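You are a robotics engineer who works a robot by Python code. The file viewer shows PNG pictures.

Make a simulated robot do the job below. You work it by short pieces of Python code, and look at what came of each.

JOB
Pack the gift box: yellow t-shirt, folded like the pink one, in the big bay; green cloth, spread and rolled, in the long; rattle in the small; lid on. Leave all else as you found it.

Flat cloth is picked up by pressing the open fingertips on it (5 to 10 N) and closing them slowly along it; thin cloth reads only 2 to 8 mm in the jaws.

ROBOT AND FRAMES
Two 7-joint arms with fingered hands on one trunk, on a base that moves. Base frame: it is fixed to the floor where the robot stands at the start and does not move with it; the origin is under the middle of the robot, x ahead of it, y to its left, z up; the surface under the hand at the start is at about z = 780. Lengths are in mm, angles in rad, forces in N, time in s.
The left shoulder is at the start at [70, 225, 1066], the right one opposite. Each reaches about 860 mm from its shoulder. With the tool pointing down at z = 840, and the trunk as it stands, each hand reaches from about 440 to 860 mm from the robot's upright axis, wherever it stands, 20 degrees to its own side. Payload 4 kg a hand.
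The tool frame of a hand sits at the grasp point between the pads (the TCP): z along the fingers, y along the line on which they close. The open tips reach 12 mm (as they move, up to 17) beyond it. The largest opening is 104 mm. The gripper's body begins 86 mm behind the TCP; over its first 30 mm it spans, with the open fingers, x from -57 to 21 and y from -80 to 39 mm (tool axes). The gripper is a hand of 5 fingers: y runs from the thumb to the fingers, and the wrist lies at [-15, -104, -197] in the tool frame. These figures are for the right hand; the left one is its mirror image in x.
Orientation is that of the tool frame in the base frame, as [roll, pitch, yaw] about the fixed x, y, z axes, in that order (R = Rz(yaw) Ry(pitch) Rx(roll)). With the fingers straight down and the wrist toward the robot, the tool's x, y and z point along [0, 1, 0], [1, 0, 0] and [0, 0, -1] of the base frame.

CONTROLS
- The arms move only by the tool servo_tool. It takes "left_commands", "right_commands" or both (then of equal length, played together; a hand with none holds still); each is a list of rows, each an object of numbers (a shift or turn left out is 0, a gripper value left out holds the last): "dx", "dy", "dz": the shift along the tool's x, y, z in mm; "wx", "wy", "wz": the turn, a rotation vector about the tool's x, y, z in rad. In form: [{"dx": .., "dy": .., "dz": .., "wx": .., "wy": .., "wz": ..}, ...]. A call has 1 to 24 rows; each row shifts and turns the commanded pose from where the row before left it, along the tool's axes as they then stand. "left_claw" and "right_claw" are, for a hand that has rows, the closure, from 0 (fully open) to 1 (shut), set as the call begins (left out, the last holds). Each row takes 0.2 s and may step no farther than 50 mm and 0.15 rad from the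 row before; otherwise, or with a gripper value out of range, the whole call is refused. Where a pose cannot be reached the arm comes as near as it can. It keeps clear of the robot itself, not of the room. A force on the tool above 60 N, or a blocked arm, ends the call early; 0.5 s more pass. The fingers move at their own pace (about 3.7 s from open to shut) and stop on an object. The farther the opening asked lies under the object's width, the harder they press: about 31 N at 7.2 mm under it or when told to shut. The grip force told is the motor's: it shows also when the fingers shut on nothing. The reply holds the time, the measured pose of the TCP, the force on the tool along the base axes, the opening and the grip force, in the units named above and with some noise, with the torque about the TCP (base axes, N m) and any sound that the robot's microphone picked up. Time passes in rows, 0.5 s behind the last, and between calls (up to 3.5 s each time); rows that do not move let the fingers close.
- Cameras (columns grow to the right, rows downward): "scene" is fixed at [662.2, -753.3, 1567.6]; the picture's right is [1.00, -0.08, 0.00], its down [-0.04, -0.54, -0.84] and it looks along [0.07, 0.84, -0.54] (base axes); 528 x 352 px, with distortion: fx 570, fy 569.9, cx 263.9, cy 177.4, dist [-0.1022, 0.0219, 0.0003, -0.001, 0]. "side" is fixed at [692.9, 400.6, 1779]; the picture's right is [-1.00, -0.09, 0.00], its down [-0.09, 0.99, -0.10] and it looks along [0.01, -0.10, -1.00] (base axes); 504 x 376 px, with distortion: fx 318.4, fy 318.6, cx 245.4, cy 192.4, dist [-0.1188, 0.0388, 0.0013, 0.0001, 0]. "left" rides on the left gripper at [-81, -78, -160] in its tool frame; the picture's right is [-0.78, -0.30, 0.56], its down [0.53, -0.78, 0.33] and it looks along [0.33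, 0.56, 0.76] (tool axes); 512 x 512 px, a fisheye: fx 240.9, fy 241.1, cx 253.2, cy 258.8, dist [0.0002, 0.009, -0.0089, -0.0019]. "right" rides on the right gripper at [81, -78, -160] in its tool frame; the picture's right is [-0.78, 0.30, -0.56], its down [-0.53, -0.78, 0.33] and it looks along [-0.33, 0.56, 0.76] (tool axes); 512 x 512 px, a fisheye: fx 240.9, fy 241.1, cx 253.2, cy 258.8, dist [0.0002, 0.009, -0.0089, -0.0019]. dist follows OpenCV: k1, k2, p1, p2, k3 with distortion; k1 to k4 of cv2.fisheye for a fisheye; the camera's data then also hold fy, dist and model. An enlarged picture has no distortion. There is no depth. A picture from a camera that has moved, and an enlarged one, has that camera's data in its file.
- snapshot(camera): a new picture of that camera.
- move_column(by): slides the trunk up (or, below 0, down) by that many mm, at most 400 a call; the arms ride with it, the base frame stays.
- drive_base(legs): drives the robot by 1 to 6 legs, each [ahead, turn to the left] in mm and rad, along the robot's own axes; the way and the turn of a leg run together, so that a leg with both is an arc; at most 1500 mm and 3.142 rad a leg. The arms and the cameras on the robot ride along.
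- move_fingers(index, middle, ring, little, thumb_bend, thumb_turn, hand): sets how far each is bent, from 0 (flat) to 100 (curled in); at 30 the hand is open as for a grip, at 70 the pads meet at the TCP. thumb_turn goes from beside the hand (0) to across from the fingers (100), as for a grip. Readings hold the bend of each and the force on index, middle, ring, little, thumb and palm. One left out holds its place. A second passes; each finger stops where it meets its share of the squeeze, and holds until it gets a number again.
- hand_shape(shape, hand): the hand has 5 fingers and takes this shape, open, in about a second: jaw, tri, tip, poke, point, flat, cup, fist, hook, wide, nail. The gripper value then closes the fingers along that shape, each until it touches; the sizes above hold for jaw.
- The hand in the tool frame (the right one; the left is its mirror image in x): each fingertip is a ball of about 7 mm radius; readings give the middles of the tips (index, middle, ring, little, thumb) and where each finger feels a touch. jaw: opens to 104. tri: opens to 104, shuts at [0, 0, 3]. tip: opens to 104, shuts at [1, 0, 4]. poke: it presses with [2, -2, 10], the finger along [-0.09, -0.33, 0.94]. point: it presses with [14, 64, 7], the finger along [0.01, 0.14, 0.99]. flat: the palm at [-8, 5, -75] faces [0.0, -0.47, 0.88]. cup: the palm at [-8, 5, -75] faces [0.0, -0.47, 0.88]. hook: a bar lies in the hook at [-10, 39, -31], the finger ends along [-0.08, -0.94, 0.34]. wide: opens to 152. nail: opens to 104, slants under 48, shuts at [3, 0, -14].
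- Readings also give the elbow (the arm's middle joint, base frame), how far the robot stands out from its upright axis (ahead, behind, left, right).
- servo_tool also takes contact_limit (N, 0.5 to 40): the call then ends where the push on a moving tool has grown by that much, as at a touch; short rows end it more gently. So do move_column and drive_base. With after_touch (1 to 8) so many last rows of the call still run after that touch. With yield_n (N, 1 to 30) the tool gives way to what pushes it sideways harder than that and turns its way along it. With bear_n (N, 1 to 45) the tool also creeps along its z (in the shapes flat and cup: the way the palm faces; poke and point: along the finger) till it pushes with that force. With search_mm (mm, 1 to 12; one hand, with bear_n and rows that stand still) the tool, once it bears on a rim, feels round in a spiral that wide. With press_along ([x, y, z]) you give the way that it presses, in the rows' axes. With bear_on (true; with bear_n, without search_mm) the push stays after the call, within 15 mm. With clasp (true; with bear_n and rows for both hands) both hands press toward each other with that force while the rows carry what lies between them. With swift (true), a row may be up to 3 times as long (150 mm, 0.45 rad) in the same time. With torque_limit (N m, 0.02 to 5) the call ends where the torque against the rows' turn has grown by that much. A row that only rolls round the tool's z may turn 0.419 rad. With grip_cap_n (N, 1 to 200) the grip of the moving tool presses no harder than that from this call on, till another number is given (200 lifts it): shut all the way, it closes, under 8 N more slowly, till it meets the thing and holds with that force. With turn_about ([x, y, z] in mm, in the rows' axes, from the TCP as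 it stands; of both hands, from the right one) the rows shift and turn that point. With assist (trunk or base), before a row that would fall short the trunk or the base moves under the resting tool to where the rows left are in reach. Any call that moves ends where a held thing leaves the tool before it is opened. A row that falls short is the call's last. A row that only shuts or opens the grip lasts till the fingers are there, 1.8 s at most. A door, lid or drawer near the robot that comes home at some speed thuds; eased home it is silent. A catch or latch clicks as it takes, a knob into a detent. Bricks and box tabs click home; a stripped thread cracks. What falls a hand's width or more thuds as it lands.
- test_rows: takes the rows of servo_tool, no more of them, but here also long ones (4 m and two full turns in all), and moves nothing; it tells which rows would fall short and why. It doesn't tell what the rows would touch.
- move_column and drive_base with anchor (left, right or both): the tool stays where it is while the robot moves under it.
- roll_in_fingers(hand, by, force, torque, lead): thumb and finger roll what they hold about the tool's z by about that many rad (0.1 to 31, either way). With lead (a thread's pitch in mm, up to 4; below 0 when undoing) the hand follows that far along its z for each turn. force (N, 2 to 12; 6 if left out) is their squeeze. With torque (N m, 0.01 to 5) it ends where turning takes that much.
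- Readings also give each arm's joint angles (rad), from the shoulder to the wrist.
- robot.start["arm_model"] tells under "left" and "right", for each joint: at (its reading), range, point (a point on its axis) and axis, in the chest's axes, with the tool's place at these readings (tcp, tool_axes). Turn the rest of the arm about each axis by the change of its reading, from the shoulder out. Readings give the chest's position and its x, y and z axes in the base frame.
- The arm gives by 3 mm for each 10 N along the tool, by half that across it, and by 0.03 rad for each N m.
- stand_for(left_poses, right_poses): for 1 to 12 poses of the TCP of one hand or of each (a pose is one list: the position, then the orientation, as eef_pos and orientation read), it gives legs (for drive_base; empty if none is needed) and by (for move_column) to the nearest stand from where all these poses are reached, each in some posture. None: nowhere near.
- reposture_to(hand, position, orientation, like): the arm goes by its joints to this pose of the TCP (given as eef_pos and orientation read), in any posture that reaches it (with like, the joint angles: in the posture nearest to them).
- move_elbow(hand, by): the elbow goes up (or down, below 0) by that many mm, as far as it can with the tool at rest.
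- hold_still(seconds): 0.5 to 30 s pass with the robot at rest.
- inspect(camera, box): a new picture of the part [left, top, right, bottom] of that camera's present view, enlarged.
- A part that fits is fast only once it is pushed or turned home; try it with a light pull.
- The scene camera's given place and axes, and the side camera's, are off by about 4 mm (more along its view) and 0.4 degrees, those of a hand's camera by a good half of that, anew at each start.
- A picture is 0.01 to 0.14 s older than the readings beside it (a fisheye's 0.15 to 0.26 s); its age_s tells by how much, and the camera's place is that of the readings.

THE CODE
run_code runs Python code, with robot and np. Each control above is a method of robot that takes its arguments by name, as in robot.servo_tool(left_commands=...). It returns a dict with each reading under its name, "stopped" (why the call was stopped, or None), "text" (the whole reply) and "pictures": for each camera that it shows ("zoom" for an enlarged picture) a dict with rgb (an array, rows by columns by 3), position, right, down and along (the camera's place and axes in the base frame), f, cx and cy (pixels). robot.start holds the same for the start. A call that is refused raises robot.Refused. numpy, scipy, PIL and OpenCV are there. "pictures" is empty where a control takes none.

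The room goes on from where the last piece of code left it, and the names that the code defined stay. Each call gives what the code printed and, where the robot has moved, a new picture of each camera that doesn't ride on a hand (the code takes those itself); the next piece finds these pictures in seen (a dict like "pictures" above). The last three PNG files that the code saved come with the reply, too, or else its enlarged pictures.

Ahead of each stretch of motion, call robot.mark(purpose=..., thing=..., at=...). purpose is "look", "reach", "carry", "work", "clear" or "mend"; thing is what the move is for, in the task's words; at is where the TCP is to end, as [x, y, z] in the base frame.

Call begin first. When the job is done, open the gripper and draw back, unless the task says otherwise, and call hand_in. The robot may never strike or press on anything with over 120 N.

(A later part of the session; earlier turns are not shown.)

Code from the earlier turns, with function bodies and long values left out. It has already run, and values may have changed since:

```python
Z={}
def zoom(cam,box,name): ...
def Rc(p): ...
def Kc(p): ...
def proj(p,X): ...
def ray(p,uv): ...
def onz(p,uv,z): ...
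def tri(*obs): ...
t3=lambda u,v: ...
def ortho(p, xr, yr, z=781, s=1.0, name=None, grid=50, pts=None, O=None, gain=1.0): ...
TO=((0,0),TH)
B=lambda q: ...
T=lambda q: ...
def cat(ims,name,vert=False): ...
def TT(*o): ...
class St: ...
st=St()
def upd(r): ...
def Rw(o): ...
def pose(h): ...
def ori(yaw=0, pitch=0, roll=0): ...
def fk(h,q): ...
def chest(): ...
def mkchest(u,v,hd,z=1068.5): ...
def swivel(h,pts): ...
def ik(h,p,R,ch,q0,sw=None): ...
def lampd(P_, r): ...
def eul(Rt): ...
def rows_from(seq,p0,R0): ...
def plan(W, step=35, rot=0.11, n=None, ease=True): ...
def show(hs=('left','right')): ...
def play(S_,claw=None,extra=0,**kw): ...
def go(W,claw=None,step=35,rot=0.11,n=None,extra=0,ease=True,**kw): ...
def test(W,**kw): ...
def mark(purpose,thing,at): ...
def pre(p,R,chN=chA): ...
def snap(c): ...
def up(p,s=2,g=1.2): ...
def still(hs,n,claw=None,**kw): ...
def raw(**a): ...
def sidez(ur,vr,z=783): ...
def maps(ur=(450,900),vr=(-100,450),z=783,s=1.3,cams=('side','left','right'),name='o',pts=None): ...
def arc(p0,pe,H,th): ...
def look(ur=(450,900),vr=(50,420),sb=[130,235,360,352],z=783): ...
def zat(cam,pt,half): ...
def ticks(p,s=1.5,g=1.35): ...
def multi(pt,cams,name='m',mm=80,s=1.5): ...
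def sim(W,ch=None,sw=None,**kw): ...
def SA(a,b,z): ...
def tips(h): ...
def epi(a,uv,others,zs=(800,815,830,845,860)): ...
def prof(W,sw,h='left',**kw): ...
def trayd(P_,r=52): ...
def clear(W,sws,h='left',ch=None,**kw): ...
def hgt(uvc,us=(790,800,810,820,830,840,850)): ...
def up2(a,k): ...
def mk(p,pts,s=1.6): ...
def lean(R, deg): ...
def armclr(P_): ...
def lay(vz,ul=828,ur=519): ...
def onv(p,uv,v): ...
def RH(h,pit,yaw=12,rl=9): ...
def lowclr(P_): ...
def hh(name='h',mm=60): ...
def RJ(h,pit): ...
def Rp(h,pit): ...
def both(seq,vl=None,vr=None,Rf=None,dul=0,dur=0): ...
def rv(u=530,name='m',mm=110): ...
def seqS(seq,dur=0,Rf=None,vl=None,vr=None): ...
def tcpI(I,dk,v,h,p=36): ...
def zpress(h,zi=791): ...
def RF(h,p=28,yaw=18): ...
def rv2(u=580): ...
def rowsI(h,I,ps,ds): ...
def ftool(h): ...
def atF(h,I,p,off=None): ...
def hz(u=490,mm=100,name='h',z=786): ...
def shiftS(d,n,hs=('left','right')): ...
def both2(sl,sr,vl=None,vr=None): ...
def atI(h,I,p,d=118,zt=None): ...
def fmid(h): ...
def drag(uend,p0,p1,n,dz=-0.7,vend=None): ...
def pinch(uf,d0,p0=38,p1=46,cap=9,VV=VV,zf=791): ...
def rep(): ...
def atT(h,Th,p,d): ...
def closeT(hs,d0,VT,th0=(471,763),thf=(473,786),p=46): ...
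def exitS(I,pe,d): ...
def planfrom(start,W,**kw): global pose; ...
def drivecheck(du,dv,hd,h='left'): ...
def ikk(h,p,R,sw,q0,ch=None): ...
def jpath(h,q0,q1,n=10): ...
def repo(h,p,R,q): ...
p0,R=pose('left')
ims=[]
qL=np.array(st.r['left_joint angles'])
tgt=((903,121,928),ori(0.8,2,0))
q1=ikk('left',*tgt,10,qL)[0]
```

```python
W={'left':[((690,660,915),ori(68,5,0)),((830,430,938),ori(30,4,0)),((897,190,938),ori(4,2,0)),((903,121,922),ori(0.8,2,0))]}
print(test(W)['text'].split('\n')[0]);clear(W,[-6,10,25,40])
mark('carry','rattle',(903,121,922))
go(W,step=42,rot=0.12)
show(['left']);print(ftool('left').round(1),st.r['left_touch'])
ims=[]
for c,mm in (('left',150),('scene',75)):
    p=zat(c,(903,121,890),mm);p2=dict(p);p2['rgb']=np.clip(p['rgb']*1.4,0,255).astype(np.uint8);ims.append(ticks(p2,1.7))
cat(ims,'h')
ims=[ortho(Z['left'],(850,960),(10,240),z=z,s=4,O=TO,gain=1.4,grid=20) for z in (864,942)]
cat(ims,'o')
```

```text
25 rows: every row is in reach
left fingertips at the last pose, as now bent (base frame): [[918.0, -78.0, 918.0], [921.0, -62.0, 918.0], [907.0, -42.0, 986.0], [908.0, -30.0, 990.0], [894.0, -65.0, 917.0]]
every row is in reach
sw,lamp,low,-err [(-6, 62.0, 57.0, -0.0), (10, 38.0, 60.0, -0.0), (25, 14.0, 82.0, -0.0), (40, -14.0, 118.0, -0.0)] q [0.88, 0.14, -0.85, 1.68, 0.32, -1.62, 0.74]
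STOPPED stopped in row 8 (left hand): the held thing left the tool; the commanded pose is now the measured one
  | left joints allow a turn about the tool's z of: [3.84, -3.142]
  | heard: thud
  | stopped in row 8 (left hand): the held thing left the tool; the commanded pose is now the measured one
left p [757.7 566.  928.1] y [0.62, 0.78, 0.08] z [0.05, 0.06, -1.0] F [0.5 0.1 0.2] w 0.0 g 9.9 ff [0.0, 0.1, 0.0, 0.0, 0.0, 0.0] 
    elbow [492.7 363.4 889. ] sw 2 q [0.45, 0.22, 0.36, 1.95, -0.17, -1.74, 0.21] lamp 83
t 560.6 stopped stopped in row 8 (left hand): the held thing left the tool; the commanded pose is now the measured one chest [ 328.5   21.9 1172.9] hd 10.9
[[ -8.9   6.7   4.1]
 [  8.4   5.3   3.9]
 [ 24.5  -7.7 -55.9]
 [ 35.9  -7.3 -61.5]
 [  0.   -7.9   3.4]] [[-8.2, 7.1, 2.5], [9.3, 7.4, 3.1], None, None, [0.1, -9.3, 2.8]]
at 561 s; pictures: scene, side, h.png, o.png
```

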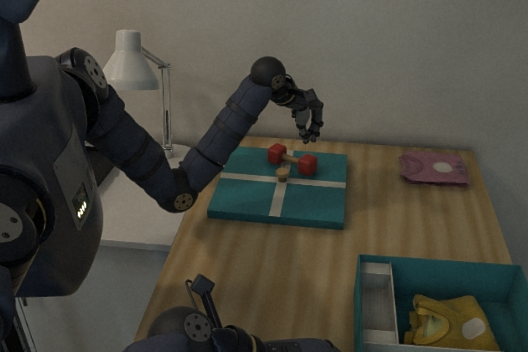

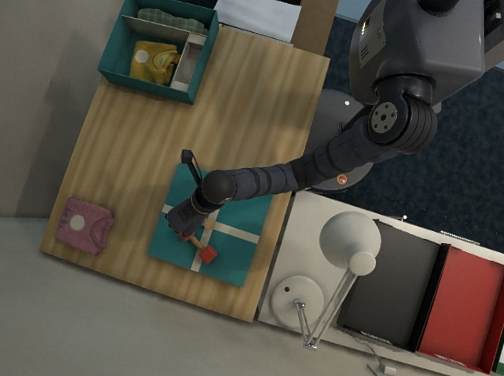

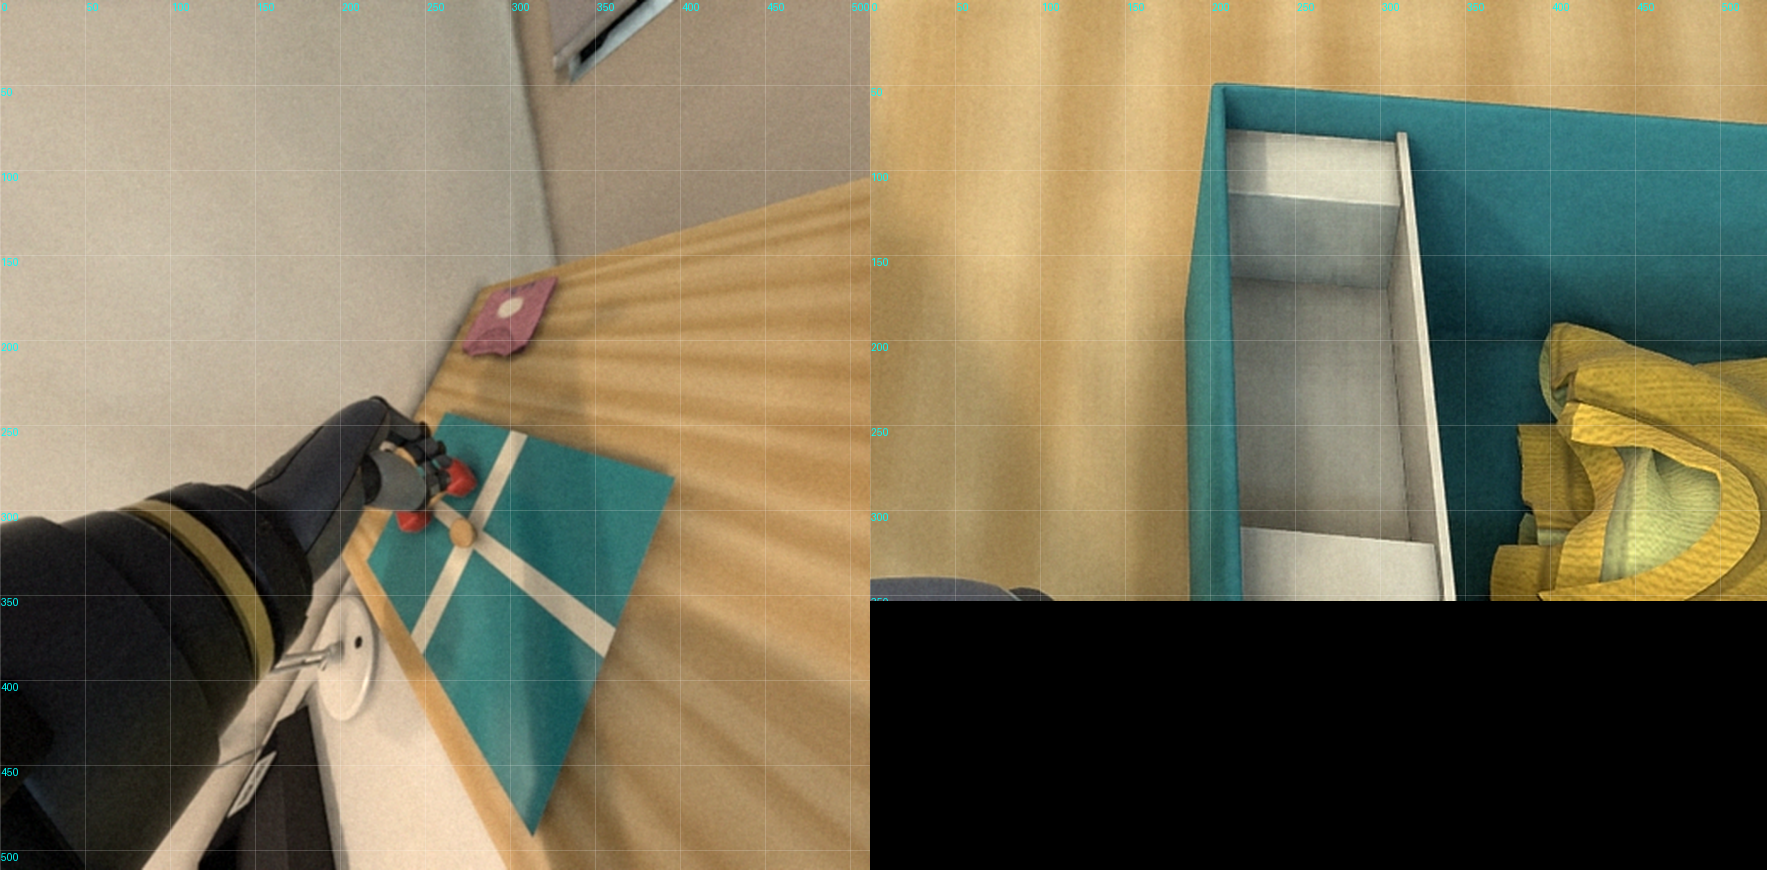

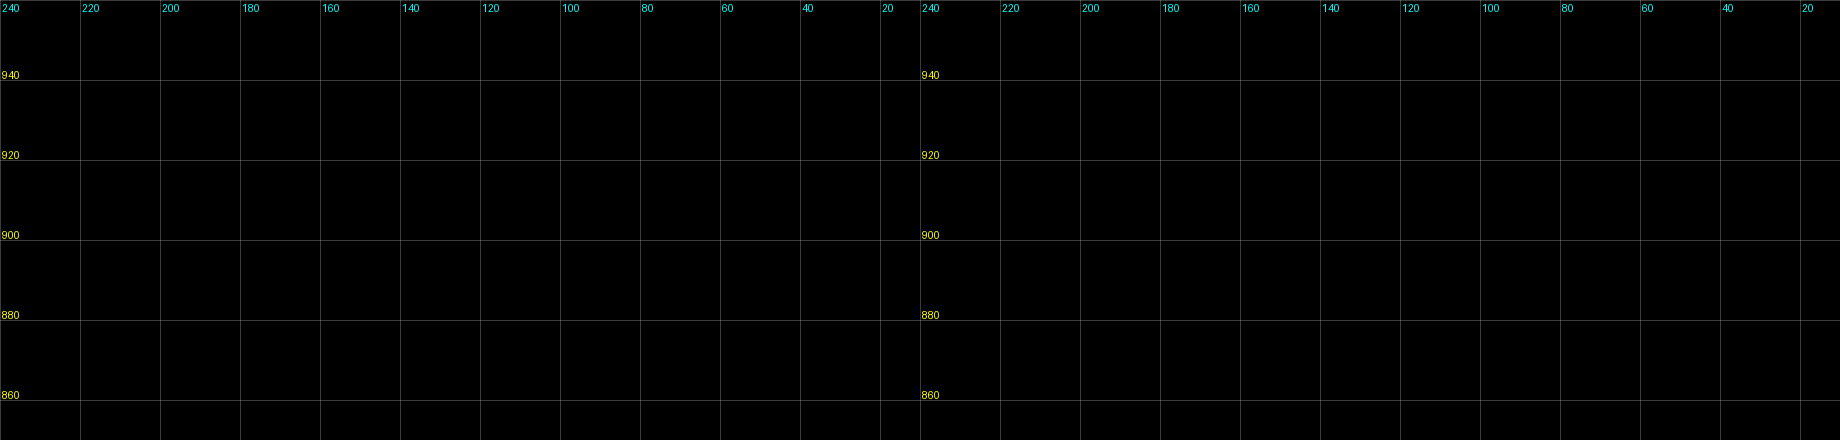

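```python
ims=[]
for c,mm in (('left',70),('scene',45),('side',32)):
    p=zat(c,(720,630,825),mm);p2=dict(p);p2['rgb']=np.clip(p['rgb']*1.3,0,255).astype(np.uint8);ims.append(ticks(p2,1.25))
cat(ims,'h')
ims=[ortho(Z[c],(630,810),(540,730),z=z,s=3,O=TO,gain=1.3,grid=20) for c,z in (('left',846),('side',846),('scene',846))]
cat(ims,'o')
ims=[ortho(p,(520,880),(390,750),z=802,s=2,O=TO,gain=1.3,grid=50) for p in (sidez((520,880),(390,750),802),snap('left'))]
cat(ims,'m')
```

```text
at 561 s; pictures: h.png, o.png, m.png
```

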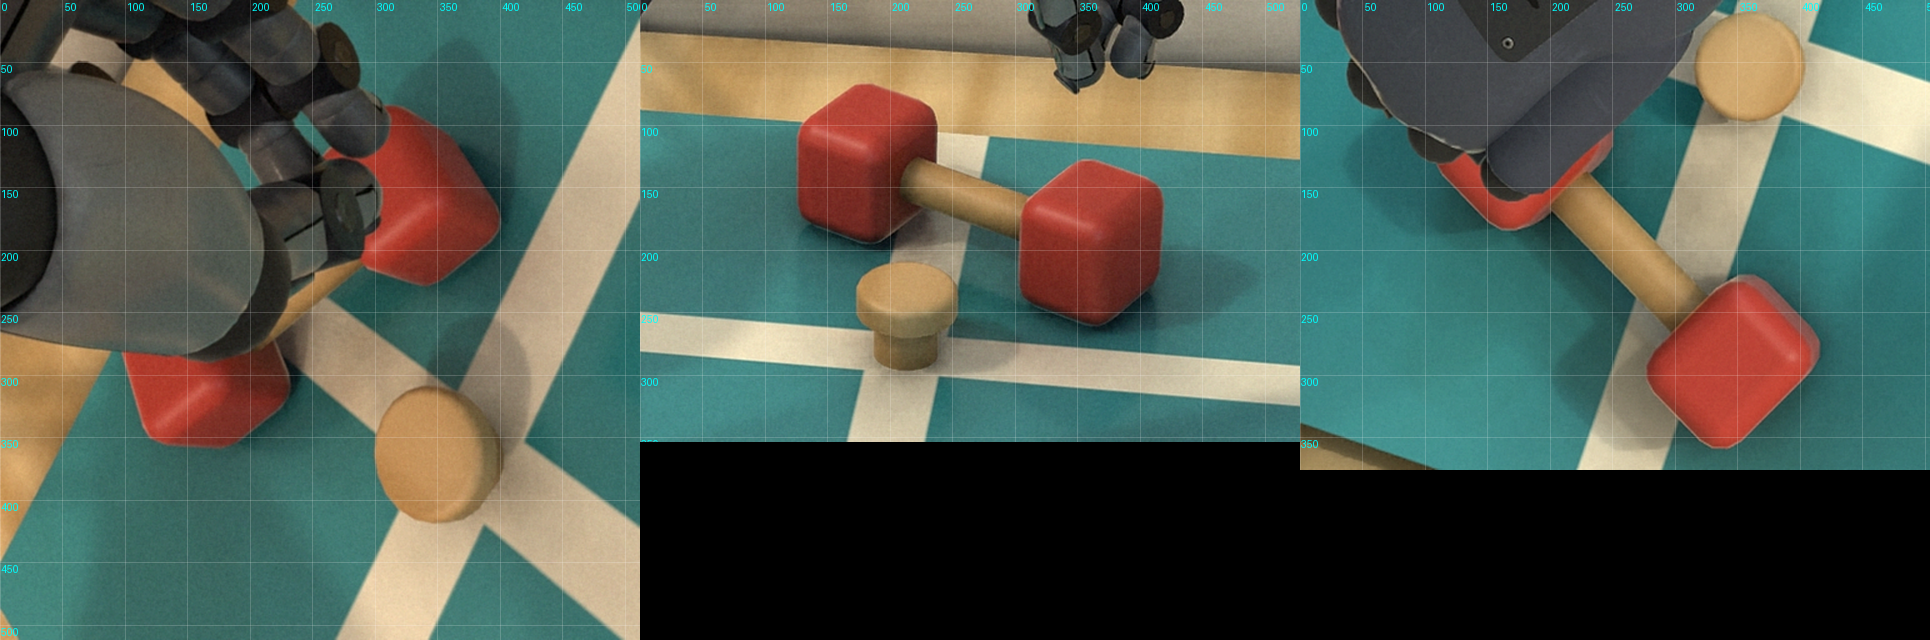

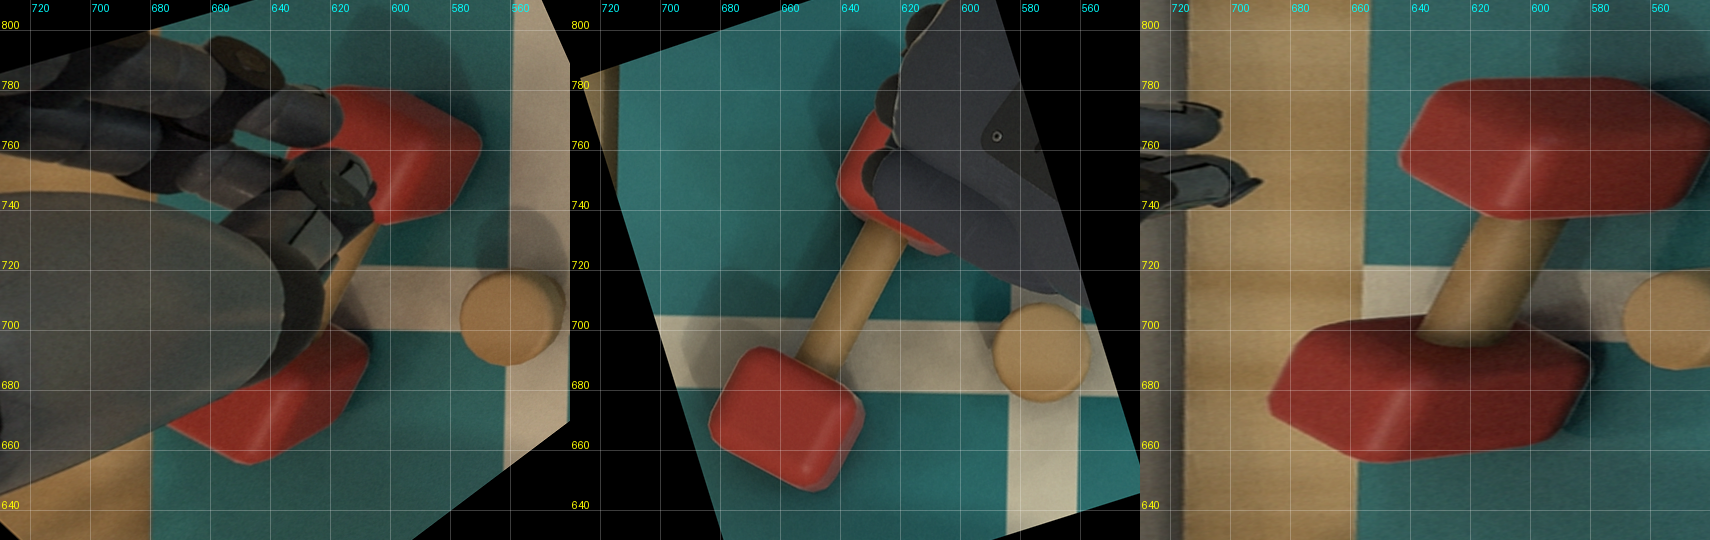

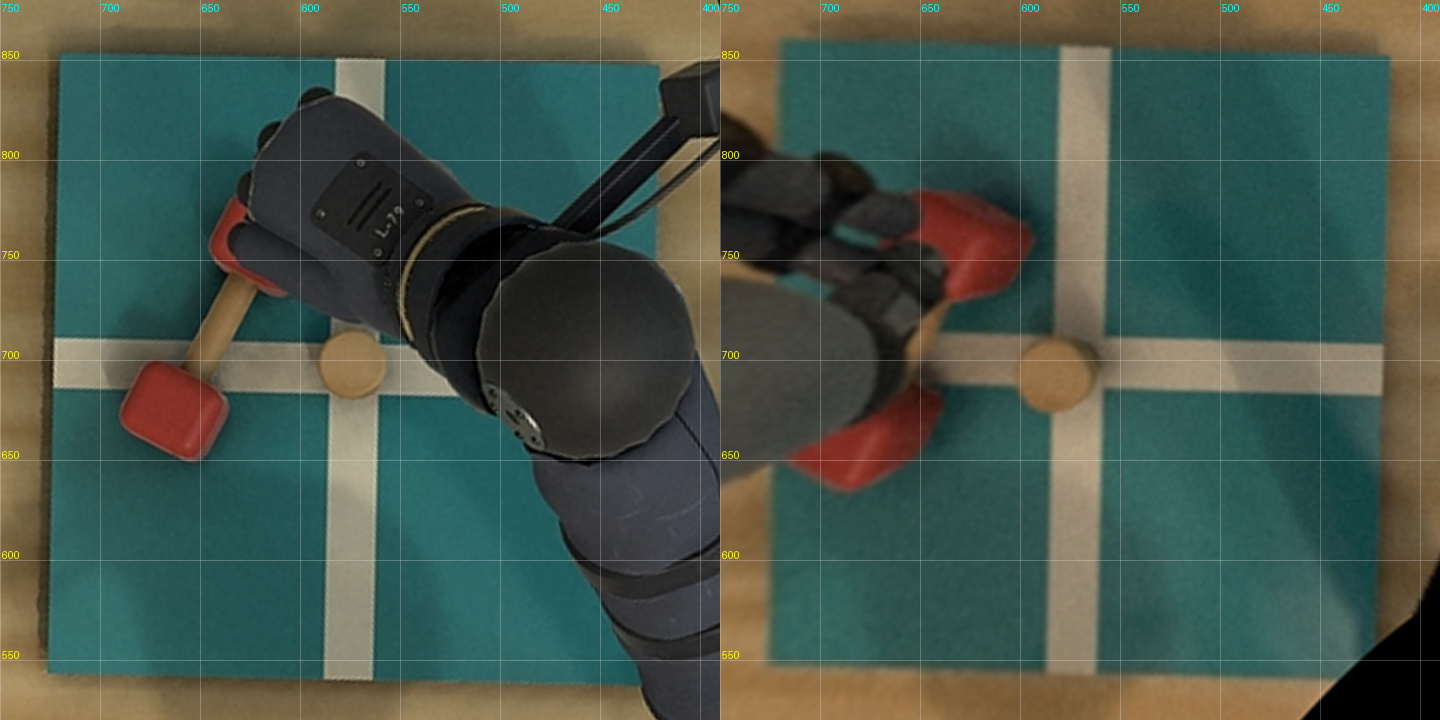

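```python
R=ori(61,3,0)
mark('mend','rattle',(714.6,635.5,821))
go({'left':[((722,622,905),ori(59,3,0)),((714.6,635.5,872),R)]},step=20,claw={'left':0.72})
show(['left'])
p=zat('left',(714.6,635.5,825),85)
ims=[ortho(p,(630,810),(550,720),z=z,s=4,O=TO,gain=1.3,grid=20,pts=[(714.6+k*26.5*.875,635.5-k*26.5*.485) for k in (-1,0,1)]+[(714.6+a*.875+b*.485,635.5-a*.485+b*.875) for a in (-64.3,-26.5,26.5,64.3) for b in (-22,22)]) for z in (824,844)]
cat(ims,'o')
```

```text
| left joints allow a turn about the tool's z of: [3.665, -2.967]
left p [714.2 635.4 872. ] y [0.49, 0.87, 0.05] z [0.02, 0.04, -1.0] F [ 0.4 -0.1  0. ] w 26.9 g 0.1 ff [0.0, 0.1, 0.0, 0.1, 0.0, 0.0] 
    elbow [461.2 372.1 879.1] sw 2 q [0.35, 0.26, 0.53, 1.83, -0.16, -1.59, 0.24] lamp 76
t 562.6 stopped None chest [ 328.6   21.6 1172.9] hd 10.9
at 563 s; pictures: scene, side, o.png
```

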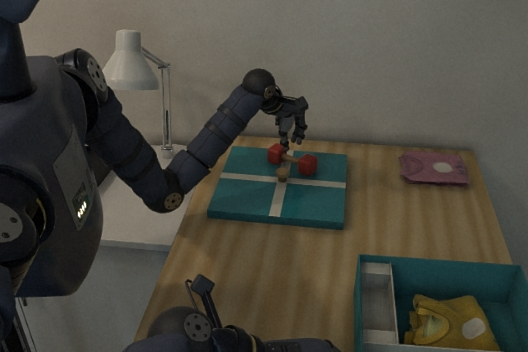

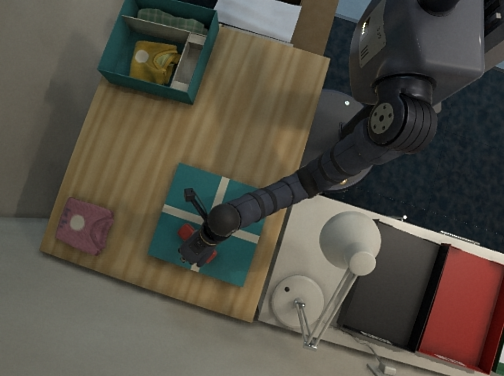

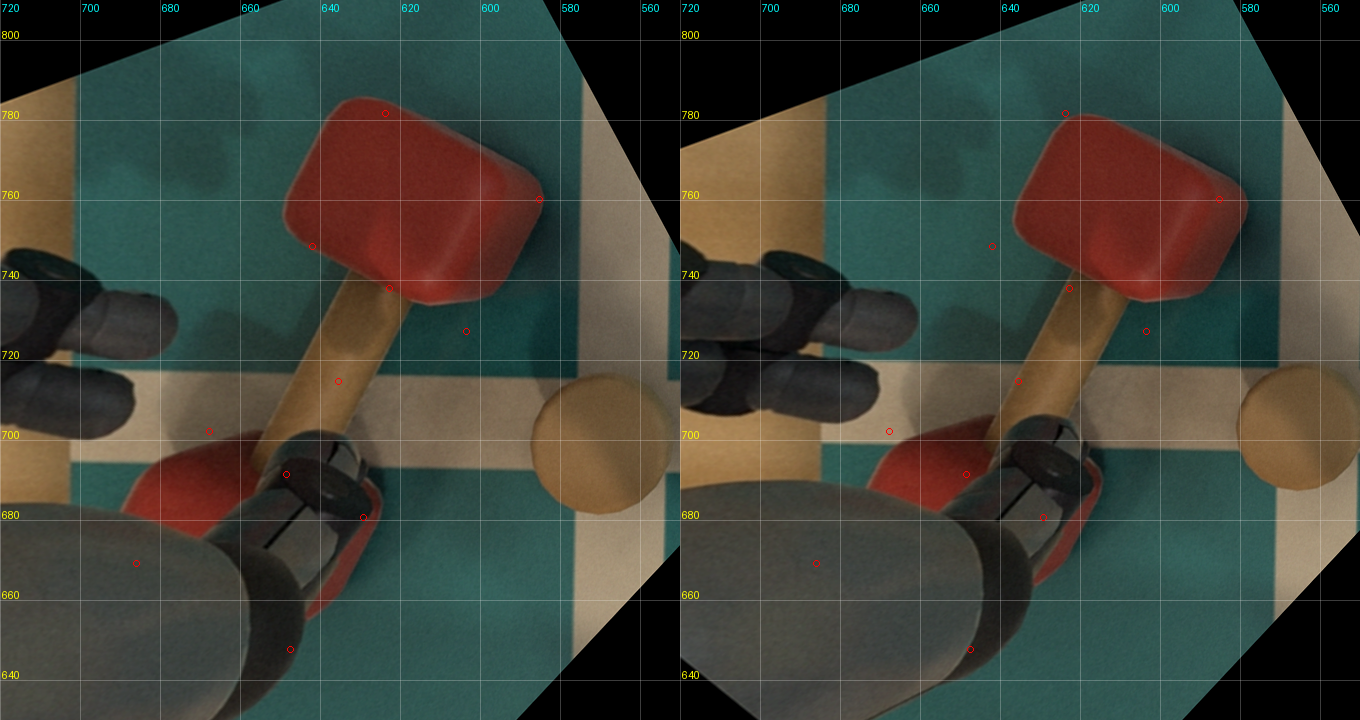

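```python
R=ori(61,2,0)
go({'left':[((718.5,634.3,850),R)]},step=14)
r=go({'left':[((718.5,634.3,820.5),R)]},step=6,contact_limit=5)
show(['left']);print(tips('left').round(1))
ims=[]
for c,mm in (('left',90),('scene',35)):
    p=zat(c,(718,634,830),mm);p2=dict(p);p2['rgb']=np.clip(p['rgb']*1.4,0,255).astype(np.uint8);ims.append(ticks(p2,1.7))
cat(ims,'h')
```

```text
| left joints allow a turn about the tool's z of: [3.491, -2.967]
  | left joints allow a turn about the tool's z of: [3.316, -2.793]
left p [718.6 635.  821.4] y [0.48, 0.88, 0.03] z [0.02, 0.03, -1.0] F [ 0.1 -0.4  0.9] w 26.9 g 0.0 ff [0.1, 0.1, 0.1, 0.1, 0.1, 0.0] 
    elbow [449.  357.3 870. ] sw 2 q [0.3, 0.22, 0.53, 1.74, -0.17, -1.46, 0.28] lamp 83
t 565.1 stopped None chest [ 328.7   21.7 1172.9] hd 10.9
[[736.1 649.9 817.1]
 [721.2 658.1 817.1]
 [692.5 638.4 877. ]
 [682.6 644.1 882.6]
 [708.  615.5 817.8]]
at 565 s; pictures: scene, side, h.png
```

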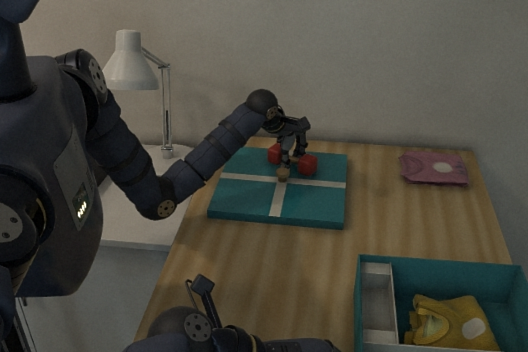

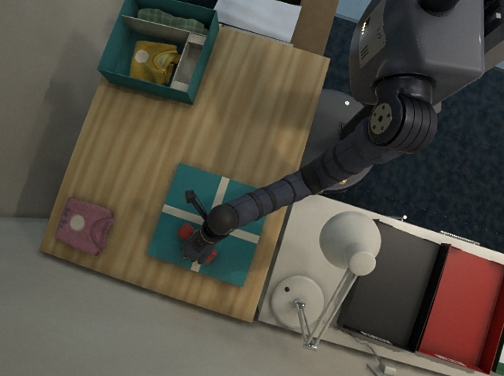

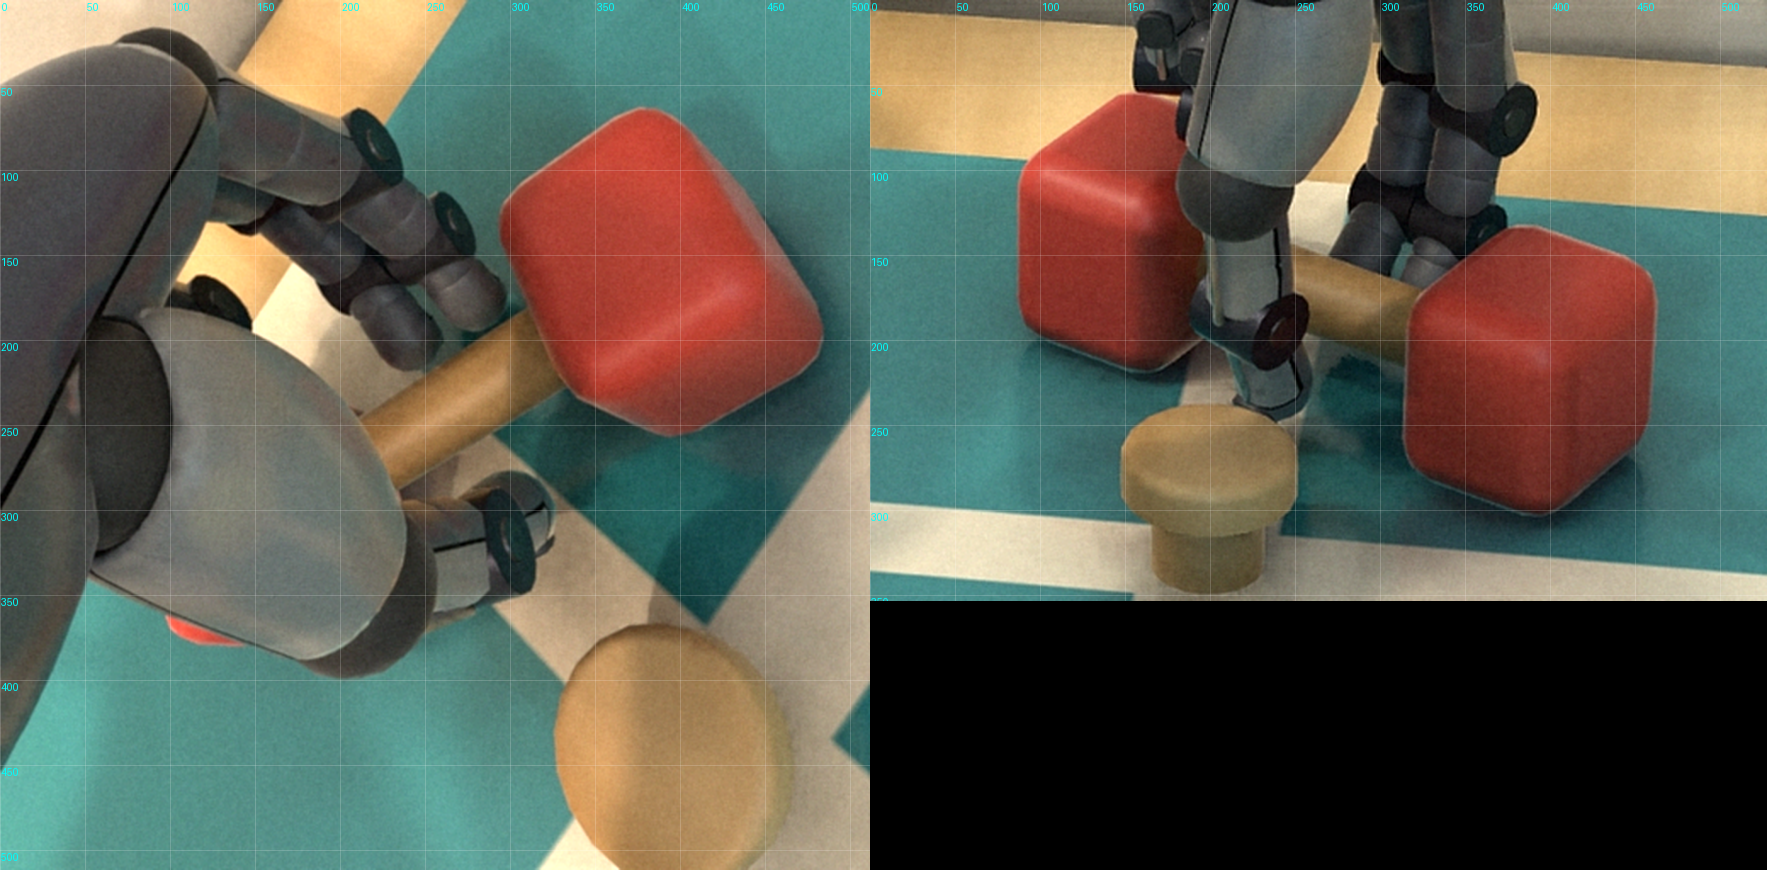

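```python
play(shiftS((0,0,-1.2),1,hs=('left',)),claw={'left':1.0},extra=5,grip_cap_n=14)
show(['left']);print(ftool('left')[[0,1,4]].round(1),st.r['left_touch'])
p0,R=pose('left')
play({'left':[(p0+np.array(d),R) for d in ((0,0,4),(0,0,13),(1,0,26),(2,-1,38),(3,-2,44))]})
show(['left']);print(ftool('left')[[0,1,4]].round(1),st.r['left_touch'])
ims=[]
for c,mm in (('left',90),('scene',35)):
    p=zat(c,pose('left')[0],mm);p2=dict(p);p2['rgb']=np.clip(p['rgb']*1.4,0,255).astype(np.uint8);ims.append(ticks(p2,1.7))
cat(ims,'h')
```

```text
| left joints allow a turn about the tool's z of: [3.316, -2.793]
left p [718.6 635.3 820.7] y [0.48, 0.88, 0.04] z [0.02, 0.03, -1.0] F [-0.4 -0.1  1.9] w 6.2 g 13.8 ff [5.0, 1.8, 5.7, 0.0, 8.2, 0.0] 
    elbow [448.  357.1 870. ] sw 2 q [0.3, 0.22, 0.53, 1.74, -0.17, -1.45, 0.28] lamp 83
t 566.7 stopped None chest [ 328.5   21.5 1172.9] hd 10.9
[[-7.7  7.1  2.8]
 [10.5  5.   1.8]
 [-0.9 -5.7  1.1]] [[-7.9, 9.3, -7.0], [9.9, 5.2, -3.8], [29.6, 20.3, -28.2], None, [-1.4, -5.0, -8.1]]
  | left joints allow a turn about the tool's z of: [3.665, -2.967]
left p [720.9 632.4 863.8] y [0.48, 0.88, 0.03] z [0.01, 0.03, -1.0] F [ 1.1  0.3 -1.3] w 2.7 g 9.8 ff [0.7, 0.0, 0.1, 0.0, 0.0, 0.0] 
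    elbow [464.9 368.8 879.1] sw 1 q [0.36, 0.25, 0.52, 1.8, -0.18, -1.58, 0.26] lamp 78
t 568.2 stopped None chest [ 328.7   21.7 1172.9] hd 10.9
[[-9.5  5.2  2.4]
 [ 9.6  2.9  2.5]
 [-1.1 -2.7  1.3]] [[-8.7, 10.4, -16.6], None, None, None, None]
at 568 s; pictures: scene, side, h.png
```

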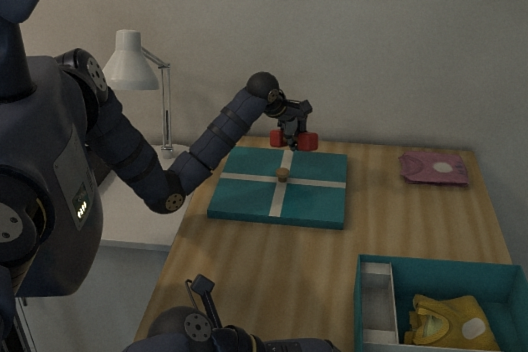

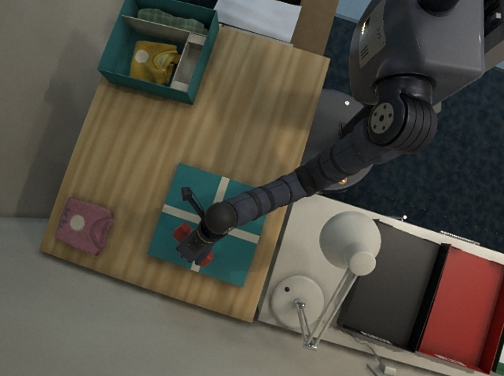

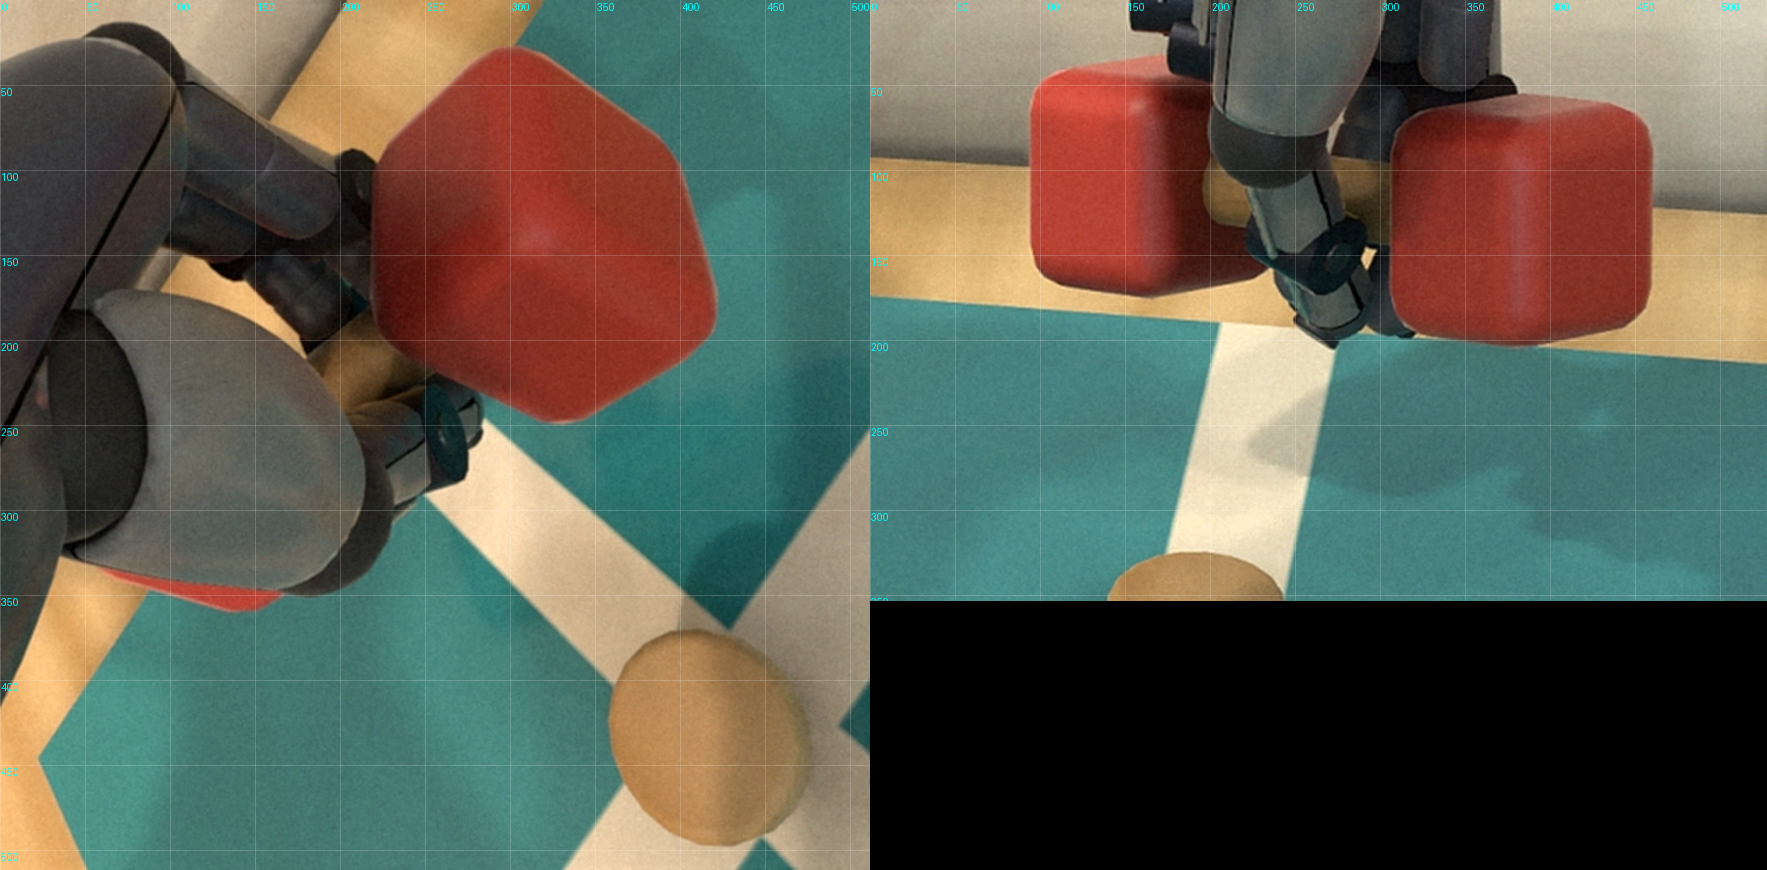

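```python
W={'left':[((735,590,895),ori(55,2,0)),((785,400,900),ori(25,2,0)),((792,190,875),ori(3,2,0)),((792,123,835),ori(0.8,2,0))]}
print(test(W)['text'].split('\n')[0]);clear(W,[0,15,30])
mark('carry','rattle',(792,123,795))
go(W,step=34,rot=0.1)
show(['left']);print(ftool('left')[[0,1,4]].round(1),st.r['left_touch'])
ims=[]
for c,mm in (('left',110),('scene',45),('side',30)):
    p=zat(c,pose('left')[0],mm);p2=dict(p);p2['rgb']=np.clip(p['rgb']*1.4,0,255).astype(np.uint8);ims.append(ticks(p2,1.25))
cat(ims,'h')
```

```text
18 rows: every row is in reach
left fingertips at the last pose, as now bent (base frame): [[802.0, -53.0, 832.0], [804.0, -35.0, 833.0], [796.0, -17.0, 901.0], [798.0, -5.0, 906.0], [796.0, -43.0, 834.0]]
every row is in reach
sw,lamp,low,-err [(0, 81.0, 24.0, -0.0), (15, 52.0, 26.0, -0.0), (30, 19.0, 49.0, -0.0)] q [0.46, 0.22, -0.85, 2.02, 0.05, -1.63, 0.74]
  | left joints allow a turn about the tool's z of: [4.014, -0.698]
left p [790.4 122.5 834.9] y [1.0, 0.01, 0.04] z [0.04, 0.0, -1.0] F [-0.6  1.  -0.4] w 0.0 g 10.0 ff [1.9, 0.0, 0.0, 0.0, 0.9, 0.0] 
    elbow [489.6 334.1 878. ] sw 28 q [0.43, 0.2, -0.82, 2.02, 0.02, -1.62, 0.7] lamp 97
t 572.5 stopped None chest [ 328.7   21.4 1172.9] hd 10.9
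[[-7.5  5.3  3.4]
 [ 7.7  3.2  2.2]
 [-1.1 -3.7  1.8]] [[-7.7, 8.8, -17.1], None, None, None, [-2.4, -4.5, -18.8]]
at 572 s; pictures: scene, side, h.png
```

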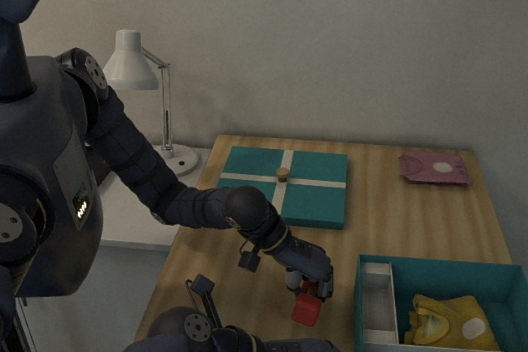

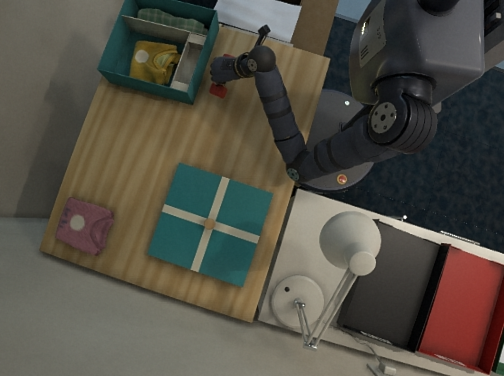

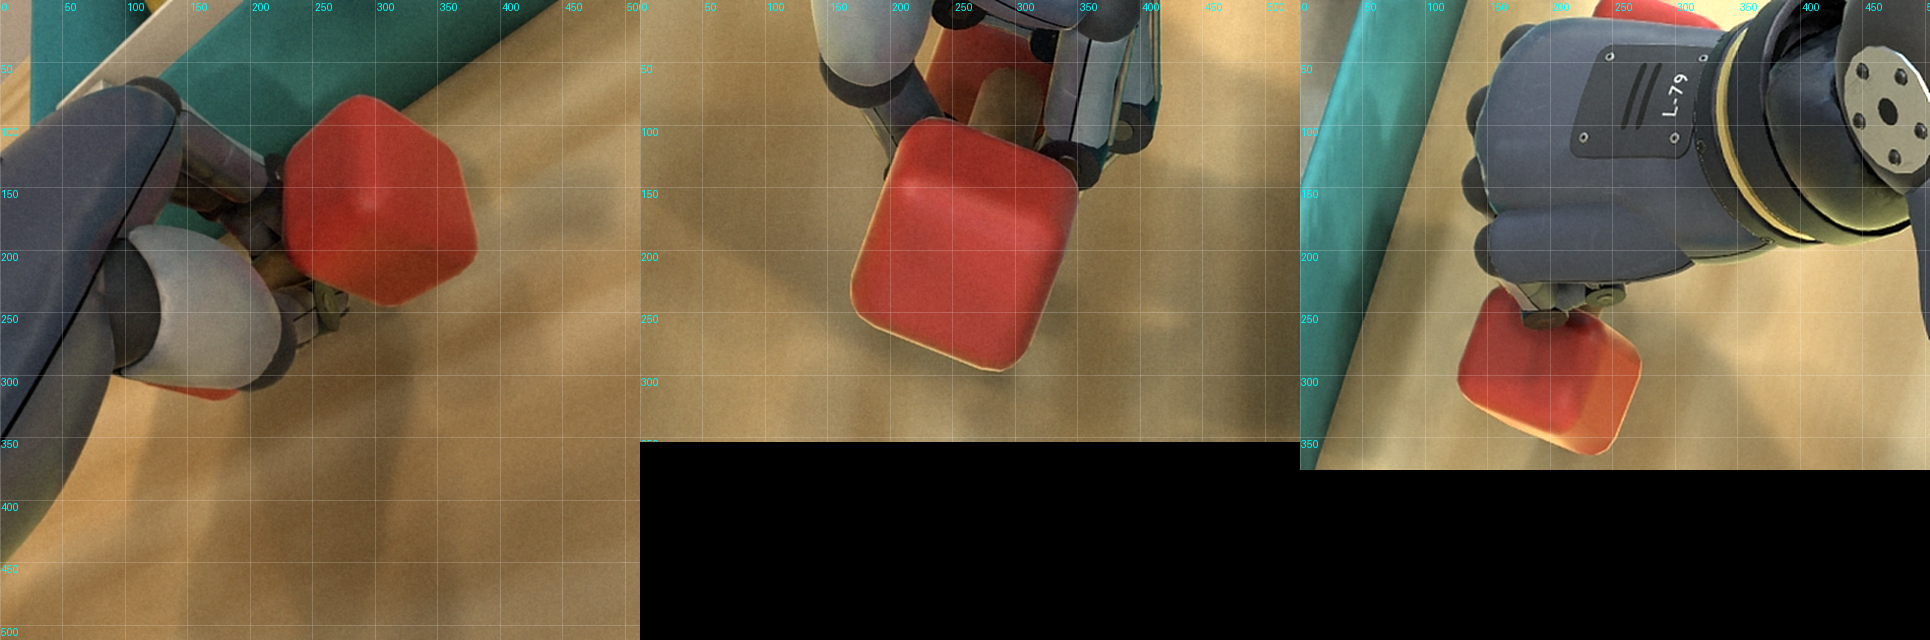

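```python
R=ori(0.8,2,0)
go({'left':[((792,123,812),R),((792,123,795),R)]},step=11)
play({'left':[(np.array([792,123,z]),R) for z in (795,795.5,797,799.5,802,803)]},claw={'left':0.72})
show(['left']);print(ftool('left')[[0,1,4]].round(1),st.r['left_touch'])
ims=[]
for c,mm in (('left',110),('scene',45),('side',34)):
    p=zat(c,pose('left')[0],mm);p2=dict(p);p2['rgb']=np.clip(p['rgb']*1.4,0,255).astype(np.uint8);ims.append(ticks(p2,1.25))
cat(ims,'h')
ims=[ortho(Z[c],(740,850),(40,210),z=z,s=3.6,O=TO,gain=1.3,grid=10) for c,z in (('left',803.5),('left',823),('side',823))]
cat(ims,'o')
```

```text
| left joints allow a turn about the tool's z of: [4.014, -0.873]
  | left joints allow a turn about the tool's z of: [4.014, -0.873]
left p [792.2 123.  802.3] y [1.0, 0.02, 0.04] z [0.04, -0.01, -1.0] F [-0.2  0.4 -0.8] w 29.3 g 7.7 ff [0.0, 0.3, 0.0, 0.0, 0.1, 0.1] 
    elbow [473.9 335.9 872. ] sw 27 q [0.38, 0.22, -0.83, 1.96, -0.0, -1.52, 0.71] lamp 95
t 575.7 stopped None chest [ 328.7   21.5 1172.9] hd 10.9
[[ -8.5  25.    2.9]
 [  9.5  18.    3.3]
 [  0.7 -15.7   1.7]] [[-17.7, 23.1, -41.8], None, [36.4, 16.9, -35.0], None, [-2.0, -4.4, -19.6]]
at 576 s; pictures: scene, side, h.png, o.png
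```

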